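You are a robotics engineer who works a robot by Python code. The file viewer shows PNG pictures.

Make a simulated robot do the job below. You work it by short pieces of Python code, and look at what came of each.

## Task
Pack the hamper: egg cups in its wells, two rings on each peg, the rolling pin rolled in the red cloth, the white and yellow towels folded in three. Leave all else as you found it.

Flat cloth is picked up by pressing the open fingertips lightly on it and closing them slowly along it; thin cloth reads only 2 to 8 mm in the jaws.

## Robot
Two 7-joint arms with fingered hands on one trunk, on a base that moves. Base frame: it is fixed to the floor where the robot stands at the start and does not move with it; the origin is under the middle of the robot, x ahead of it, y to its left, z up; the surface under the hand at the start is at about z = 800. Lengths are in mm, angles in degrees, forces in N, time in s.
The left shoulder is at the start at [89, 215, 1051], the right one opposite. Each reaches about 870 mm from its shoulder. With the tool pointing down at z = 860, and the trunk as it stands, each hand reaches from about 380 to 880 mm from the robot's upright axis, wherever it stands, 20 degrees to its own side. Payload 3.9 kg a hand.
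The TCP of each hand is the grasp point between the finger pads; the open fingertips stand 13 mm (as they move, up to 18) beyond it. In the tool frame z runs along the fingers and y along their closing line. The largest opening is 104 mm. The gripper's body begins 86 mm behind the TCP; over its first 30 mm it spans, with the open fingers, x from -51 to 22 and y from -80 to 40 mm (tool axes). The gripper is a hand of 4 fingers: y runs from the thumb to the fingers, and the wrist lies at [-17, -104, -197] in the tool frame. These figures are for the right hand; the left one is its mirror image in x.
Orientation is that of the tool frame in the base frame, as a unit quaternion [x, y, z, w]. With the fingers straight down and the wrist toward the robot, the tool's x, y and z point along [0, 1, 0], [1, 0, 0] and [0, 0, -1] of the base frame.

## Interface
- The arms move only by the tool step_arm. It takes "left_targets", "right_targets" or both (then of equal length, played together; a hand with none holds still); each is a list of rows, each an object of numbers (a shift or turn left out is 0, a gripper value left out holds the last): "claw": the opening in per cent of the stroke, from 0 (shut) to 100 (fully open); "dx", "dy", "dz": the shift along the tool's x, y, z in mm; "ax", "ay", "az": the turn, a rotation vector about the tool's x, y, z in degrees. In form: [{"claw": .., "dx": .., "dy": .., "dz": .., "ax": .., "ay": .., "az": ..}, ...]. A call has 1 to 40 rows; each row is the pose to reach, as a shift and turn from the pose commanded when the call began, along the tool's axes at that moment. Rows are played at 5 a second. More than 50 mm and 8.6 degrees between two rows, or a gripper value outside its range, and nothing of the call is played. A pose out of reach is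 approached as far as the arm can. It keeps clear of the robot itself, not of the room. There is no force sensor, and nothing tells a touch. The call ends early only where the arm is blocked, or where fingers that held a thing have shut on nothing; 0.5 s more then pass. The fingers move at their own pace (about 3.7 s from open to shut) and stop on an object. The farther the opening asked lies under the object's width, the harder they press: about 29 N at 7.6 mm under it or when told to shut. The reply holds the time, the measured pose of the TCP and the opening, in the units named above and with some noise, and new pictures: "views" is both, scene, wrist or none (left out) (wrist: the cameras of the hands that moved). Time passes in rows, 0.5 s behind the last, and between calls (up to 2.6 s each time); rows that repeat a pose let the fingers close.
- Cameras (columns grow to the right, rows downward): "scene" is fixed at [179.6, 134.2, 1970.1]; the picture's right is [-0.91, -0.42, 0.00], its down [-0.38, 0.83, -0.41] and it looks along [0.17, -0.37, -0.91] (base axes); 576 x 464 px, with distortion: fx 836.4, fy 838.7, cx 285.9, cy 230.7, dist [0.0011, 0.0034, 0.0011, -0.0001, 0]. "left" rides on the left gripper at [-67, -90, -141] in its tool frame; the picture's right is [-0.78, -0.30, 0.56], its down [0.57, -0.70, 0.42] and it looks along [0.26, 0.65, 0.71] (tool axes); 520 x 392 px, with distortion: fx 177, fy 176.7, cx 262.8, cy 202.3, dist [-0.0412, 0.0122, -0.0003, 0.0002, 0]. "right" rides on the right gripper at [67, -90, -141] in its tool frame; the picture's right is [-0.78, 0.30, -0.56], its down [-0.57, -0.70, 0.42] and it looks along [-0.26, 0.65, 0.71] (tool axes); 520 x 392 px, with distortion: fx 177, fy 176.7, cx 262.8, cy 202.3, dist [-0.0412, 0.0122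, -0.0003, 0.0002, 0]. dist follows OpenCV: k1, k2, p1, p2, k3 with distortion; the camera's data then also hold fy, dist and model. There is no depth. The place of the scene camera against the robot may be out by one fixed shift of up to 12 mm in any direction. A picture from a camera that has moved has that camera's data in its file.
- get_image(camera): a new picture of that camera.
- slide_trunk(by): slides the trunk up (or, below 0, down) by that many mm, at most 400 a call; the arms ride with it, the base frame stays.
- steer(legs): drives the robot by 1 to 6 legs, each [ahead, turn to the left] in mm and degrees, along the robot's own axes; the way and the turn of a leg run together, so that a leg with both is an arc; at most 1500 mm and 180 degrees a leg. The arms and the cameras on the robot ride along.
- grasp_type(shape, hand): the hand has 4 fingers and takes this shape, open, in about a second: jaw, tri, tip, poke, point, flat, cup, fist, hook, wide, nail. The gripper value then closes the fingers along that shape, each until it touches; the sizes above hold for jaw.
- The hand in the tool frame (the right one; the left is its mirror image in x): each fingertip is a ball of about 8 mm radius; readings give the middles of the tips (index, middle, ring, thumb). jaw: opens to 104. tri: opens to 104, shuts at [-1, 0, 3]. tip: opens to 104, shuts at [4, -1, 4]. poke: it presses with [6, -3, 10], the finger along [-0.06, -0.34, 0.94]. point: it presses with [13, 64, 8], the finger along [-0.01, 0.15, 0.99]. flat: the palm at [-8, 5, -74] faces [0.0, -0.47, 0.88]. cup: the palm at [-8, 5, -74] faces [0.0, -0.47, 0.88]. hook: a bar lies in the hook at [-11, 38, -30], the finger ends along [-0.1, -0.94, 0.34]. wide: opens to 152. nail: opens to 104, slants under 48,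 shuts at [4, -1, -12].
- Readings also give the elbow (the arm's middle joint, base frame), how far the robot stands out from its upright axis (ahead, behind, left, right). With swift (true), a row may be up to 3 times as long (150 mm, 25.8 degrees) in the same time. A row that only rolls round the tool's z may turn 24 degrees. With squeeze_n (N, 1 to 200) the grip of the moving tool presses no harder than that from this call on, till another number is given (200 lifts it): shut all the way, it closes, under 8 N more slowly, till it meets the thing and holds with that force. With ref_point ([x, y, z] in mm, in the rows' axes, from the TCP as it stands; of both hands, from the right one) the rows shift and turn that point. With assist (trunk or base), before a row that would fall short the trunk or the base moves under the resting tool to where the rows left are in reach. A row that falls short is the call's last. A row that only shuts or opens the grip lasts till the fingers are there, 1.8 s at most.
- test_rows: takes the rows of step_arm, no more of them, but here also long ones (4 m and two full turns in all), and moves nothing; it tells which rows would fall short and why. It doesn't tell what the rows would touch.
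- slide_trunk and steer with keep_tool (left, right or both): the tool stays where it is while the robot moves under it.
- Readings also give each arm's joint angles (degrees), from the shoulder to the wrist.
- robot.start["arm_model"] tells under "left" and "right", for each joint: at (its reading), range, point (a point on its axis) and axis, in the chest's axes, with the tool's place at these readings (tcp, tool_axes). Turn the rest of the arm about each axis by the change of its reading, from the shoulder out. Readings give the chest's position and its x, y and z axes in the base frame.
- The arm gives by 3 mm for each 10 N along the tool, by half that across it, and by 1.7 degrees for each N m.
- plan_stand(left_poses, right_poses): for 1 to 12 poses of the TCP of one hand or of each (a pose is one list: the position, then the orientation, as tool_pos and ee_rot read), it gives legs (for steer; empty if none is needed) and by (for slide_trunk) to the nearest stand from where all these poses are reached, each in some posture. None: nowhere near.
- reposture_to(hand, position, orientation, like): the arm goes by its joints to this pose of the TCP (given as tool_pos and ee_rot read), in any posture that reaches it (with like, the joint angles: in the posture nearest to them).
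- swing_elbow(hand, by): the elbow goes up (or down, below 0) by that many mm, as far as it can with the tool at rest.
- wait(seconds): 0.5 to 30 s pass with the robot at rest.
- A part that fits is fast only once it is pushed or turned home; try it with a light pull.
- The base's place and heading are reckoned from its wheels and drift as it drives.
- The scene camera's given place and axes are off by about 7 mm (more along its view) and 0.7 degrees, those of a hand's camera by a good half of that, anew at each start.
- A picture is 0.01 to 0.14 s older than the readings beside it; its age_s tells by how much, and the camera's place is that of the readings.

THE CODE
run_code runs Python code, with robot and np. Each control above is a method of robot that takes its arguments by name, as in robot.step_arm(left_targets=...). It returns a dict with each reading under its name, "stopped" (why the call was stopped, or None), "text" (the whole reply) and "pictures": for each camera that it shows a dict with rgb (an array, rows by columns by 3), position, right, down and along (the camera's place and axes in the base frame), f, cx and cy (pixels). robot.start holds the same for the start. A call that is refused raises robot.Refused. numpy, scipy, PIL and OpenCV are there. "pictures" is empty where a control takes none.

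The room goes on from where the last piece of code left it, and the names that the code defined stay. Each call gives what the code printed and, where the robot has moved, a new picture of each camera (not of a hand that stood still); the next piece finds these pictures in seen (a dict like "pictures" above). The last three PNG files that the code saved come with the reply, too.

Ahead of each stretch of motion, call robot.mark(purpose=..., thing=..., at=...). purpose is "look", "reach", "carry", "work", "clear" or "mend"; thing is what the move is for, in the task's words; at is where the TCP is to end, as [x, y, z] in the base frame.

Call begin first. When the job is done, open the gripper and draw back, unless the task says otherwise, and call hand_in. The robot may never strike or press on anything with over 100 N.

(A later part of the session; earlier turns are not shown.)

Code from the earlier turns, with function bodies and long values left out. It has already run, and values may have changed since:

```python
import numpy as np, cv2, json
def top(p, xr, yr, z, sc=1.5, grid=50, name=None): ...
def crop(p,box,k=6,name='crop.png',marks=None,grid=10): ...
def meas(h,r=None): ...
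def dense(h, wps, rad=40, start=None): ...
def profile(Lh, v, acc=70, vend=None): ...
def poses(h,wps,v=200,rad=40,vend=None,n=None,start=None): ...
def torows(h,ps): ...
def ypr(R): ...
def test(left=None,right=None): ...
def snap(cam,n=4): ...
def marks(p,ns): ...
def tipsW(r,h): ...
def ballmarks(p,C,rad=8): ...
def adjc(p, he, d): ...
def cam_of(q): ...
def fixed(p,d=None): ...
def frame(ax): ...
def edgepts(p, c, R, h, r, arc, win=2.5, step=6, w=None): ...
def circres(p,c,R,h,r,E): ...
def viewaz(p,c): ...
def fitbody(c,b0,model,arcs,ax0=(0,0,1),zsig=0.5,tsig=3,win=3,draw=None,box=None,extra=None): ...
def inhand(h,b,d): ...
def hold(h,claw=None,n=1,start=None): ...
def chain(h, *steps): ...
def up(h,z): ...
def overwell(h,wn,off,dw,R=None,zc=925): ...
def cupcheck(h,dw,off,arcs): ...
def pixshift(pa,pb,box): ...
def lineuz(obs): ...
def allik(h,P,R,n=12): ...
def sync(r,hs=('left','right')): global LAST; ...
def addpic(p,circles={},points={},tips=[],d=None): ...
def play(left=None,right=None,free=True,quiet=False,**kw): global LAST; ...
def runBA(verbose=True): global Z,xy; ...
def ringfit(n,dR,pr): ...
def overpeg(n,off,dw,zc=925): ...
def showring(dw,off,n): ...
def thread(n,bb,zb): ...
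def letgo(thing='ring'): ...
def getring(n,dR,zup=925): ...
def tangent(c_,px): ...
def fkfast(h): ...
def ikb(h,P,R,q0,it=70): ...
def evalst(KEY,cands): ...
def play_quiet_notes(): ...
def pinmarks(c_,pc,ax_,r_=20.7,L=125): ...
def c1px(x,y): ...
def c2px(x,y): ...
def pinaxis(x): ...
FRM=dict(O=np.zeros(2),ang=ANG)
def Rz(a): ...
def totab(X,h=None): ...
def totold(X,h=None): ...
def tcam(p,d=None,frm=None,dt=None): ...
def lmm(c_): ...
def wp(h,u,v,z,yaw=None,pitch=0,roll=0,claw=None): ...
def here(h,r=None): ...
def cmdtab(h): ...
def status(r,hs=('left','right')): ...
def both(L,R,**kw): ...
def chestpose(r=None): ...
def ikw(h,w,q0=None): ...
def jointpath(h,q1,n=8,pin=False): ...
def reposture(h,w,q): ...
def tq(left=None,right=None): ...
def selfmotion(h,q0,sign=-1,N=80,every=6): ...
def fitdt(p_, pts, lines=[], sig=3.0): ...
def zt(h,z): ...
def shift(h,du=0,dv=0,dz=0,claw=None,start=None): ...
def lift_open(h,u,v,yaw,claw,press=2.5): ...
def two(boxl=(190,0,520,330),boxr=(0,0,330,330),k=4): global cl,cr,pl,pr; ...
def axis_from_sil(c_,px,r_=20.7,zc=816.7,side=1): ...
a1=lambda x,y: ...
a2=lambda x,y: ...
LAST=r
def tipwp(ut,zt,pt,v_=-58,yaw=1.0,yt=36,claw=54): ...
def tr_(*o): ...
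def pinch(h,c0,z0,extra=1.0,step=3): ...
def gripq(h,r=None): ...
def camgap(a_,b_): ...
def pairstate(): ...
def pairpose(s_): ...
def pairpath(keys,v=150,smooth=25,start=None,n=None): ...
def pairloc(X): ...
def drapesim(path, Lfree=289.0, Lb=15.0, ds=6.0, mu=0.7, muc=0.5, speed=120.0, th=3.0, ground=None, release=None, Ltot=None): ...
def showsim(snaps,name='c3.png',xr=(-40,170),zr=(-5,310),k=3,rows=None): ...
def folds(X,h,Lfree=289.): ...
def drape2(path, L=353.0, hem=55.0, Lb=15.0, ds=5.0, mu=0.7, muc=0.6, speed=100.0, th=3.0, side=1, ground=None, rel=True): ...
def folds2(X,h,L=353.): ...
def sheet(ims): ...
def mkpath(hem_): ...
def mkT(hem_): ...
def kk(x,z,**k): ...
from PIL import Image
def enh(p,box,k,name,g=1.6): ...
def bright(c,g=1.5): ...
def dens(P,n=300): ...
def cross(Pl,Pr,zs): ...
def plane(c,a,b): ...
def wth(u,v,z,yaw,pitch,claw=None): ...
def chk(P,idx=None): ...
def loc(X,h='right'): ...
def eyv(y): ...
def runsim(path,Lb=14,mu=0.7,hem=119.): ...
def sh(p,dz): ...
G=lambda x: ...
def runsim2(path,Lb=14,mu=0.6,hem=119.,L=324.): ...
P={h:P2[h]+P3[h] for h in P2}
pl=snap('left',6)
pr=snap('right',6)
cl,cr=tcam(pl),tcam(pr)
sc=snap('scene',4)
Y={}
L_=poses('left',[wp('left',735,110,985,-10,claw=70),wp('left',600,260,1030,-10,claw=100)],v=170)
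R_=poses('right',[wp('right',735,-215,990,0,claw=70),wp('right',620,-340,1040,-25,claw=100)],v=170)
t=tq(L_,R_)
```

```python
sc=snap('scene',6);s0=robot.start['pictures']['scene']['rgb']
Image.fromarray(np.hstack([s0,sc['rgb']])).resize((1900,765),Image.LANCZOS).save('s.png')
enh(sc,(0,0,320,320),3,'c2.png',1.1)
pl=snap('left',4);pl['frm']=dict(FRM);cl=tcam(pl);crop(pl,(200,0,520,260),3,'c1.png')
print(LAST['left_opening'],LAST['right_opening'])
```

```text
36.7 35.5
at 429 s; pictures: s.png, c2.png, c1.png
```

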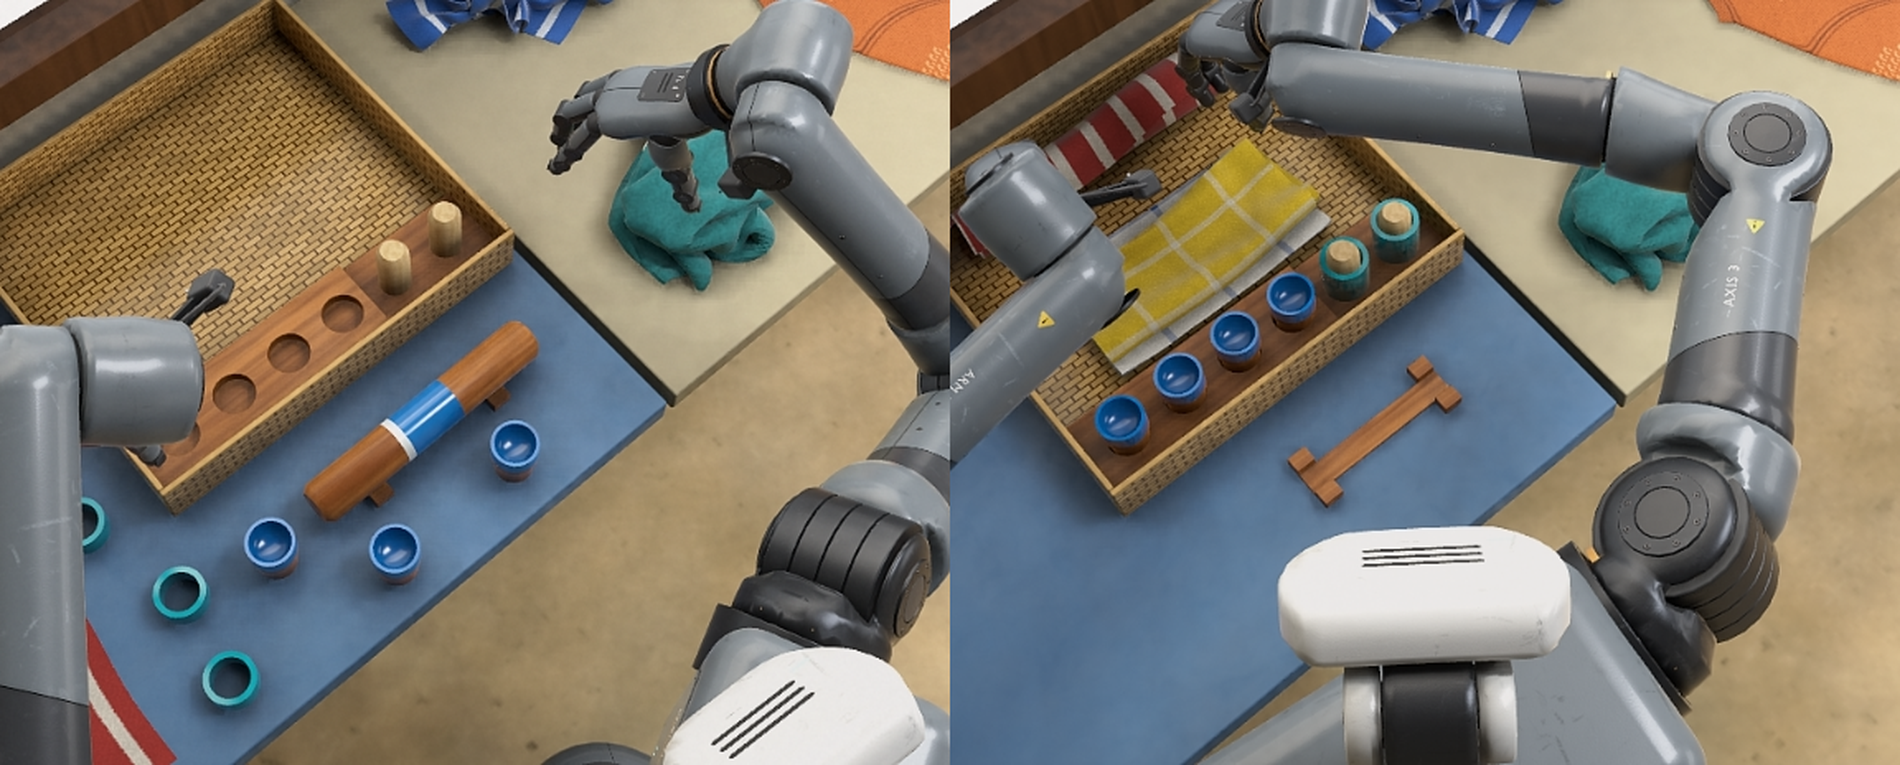

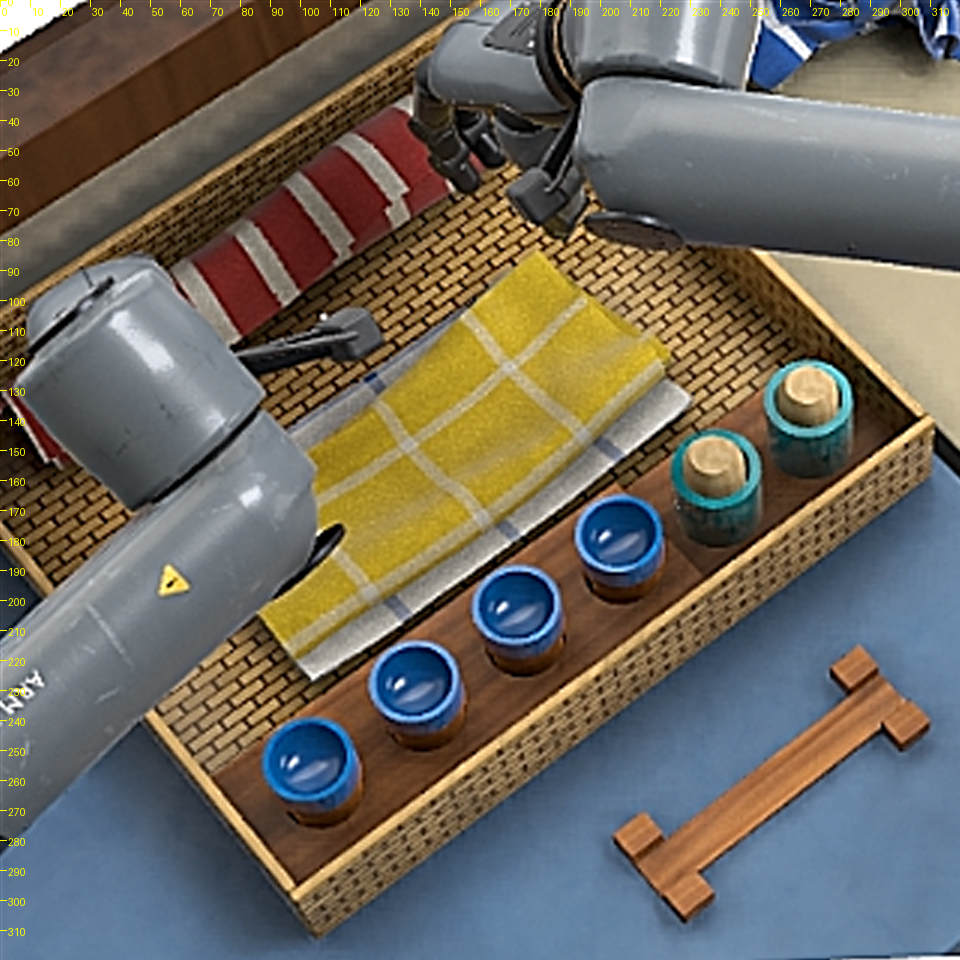

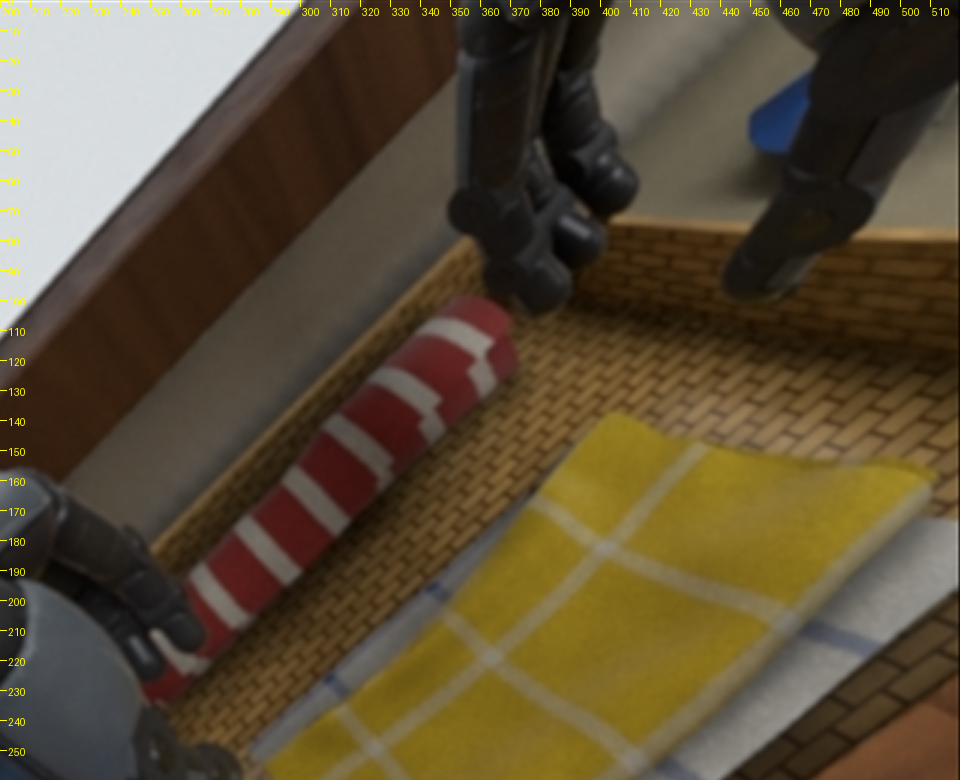

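```python
L_=poses('left',[wp('left',755,110,985,-12,claw=70),wp('left',700,260,1030,-15,claw=100)],v=160)
R_=poses('right',[wp('right',735,-215,990,0,claw=70),wp('right',630,-335,1040,-25,claw=100)],v=170)
print(ikw('left',L_[-1]),ikw('right',R_[-1]),len(L_),len(R_));t=tq(L_,R_);print(t)
if 'every row' in t:
    robot.mark(purpose='clear',thing='hamper',at=L_[-1][0].tolist())
    r=play(left=L_,right=R_)
    sc=snap('scene',6);enh(sc,(0,0,320,320),3,'c2.png',1.1)
```

```text
(array([ 62.,  91., -47., 134.,  74., -71.,  58.]), np.float64(15.0), array([ 401.,  591., 1177.])) (array([ 47., 107., -38., 121.,  79., -65.,  56.]), np.float64(34.0), array([ 187., -372., 1209.])) 11 10
every row is in reach
left t 432.1 uvz [ 699.3  259.  1030.4] ypr [-15.1   0.3   0. ] err [-0.7 -1.   0.4] rot 0.3 open 97.1 q [61, 91, -46, 134, 74, -71, 58] elbow [401, 592, 1175]
right t 432.1 uvz [ 629.3 -335.6 1039.8] ypr [-25.   -0.1  -0.1] err [-0.7 -0.6 -0.2] rot 0.2 open 104.1 q [66, 108, -59, 122, 79, -64, 56] elbow [185, -370, 1217]
at 432 s; pictures: scene, right, left, c2.png
```

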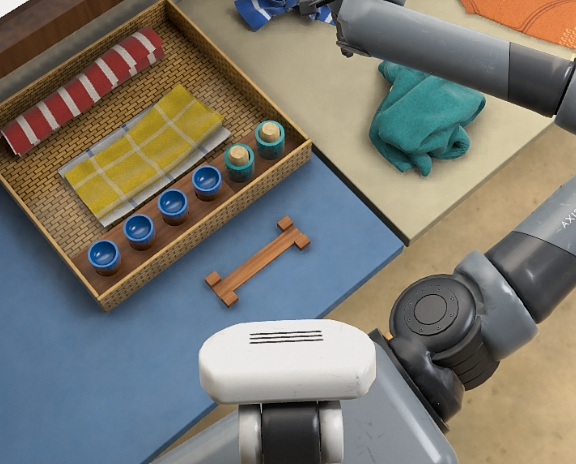

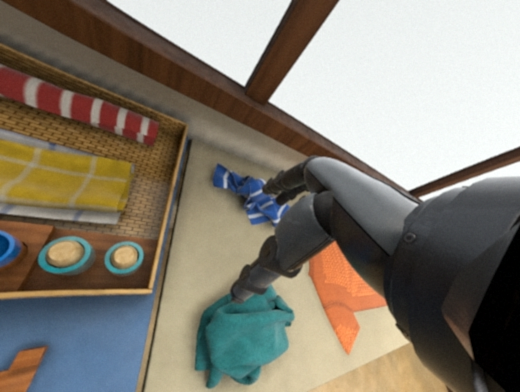

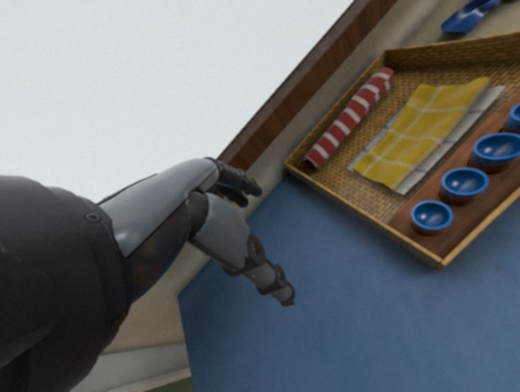

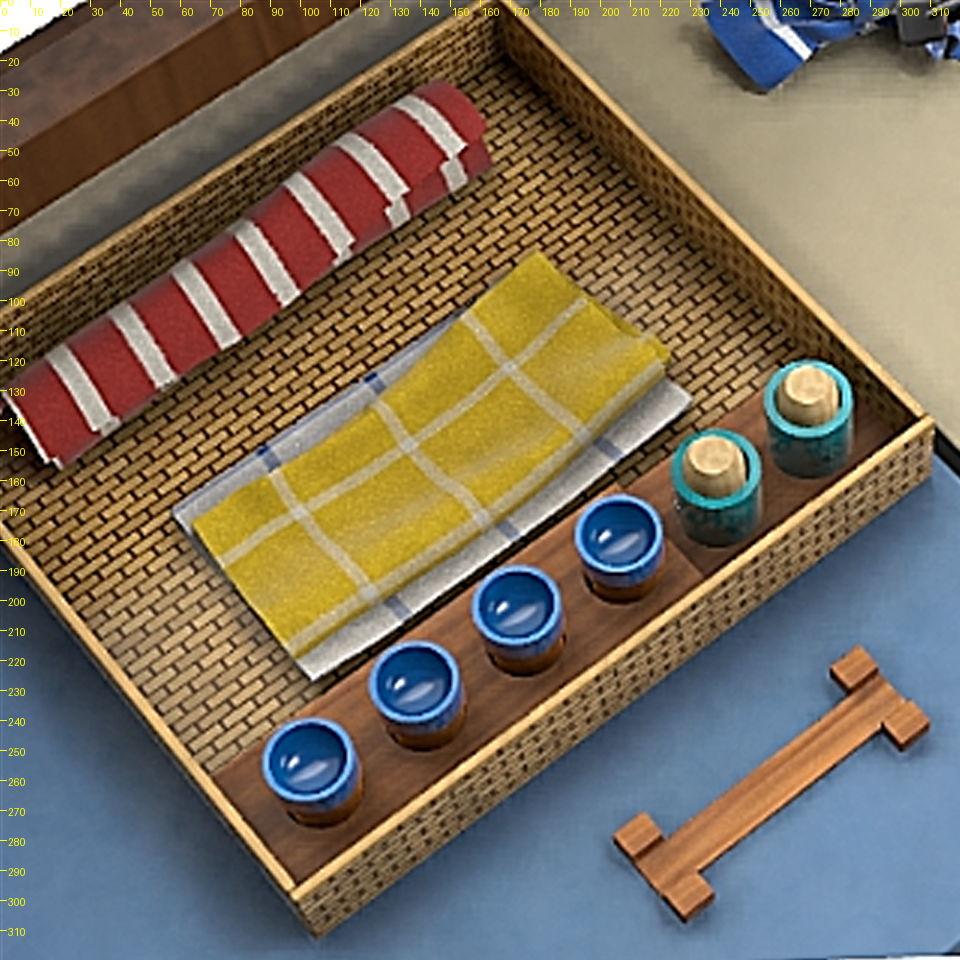

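Request:
hand_in()

```text
Handed in.
```

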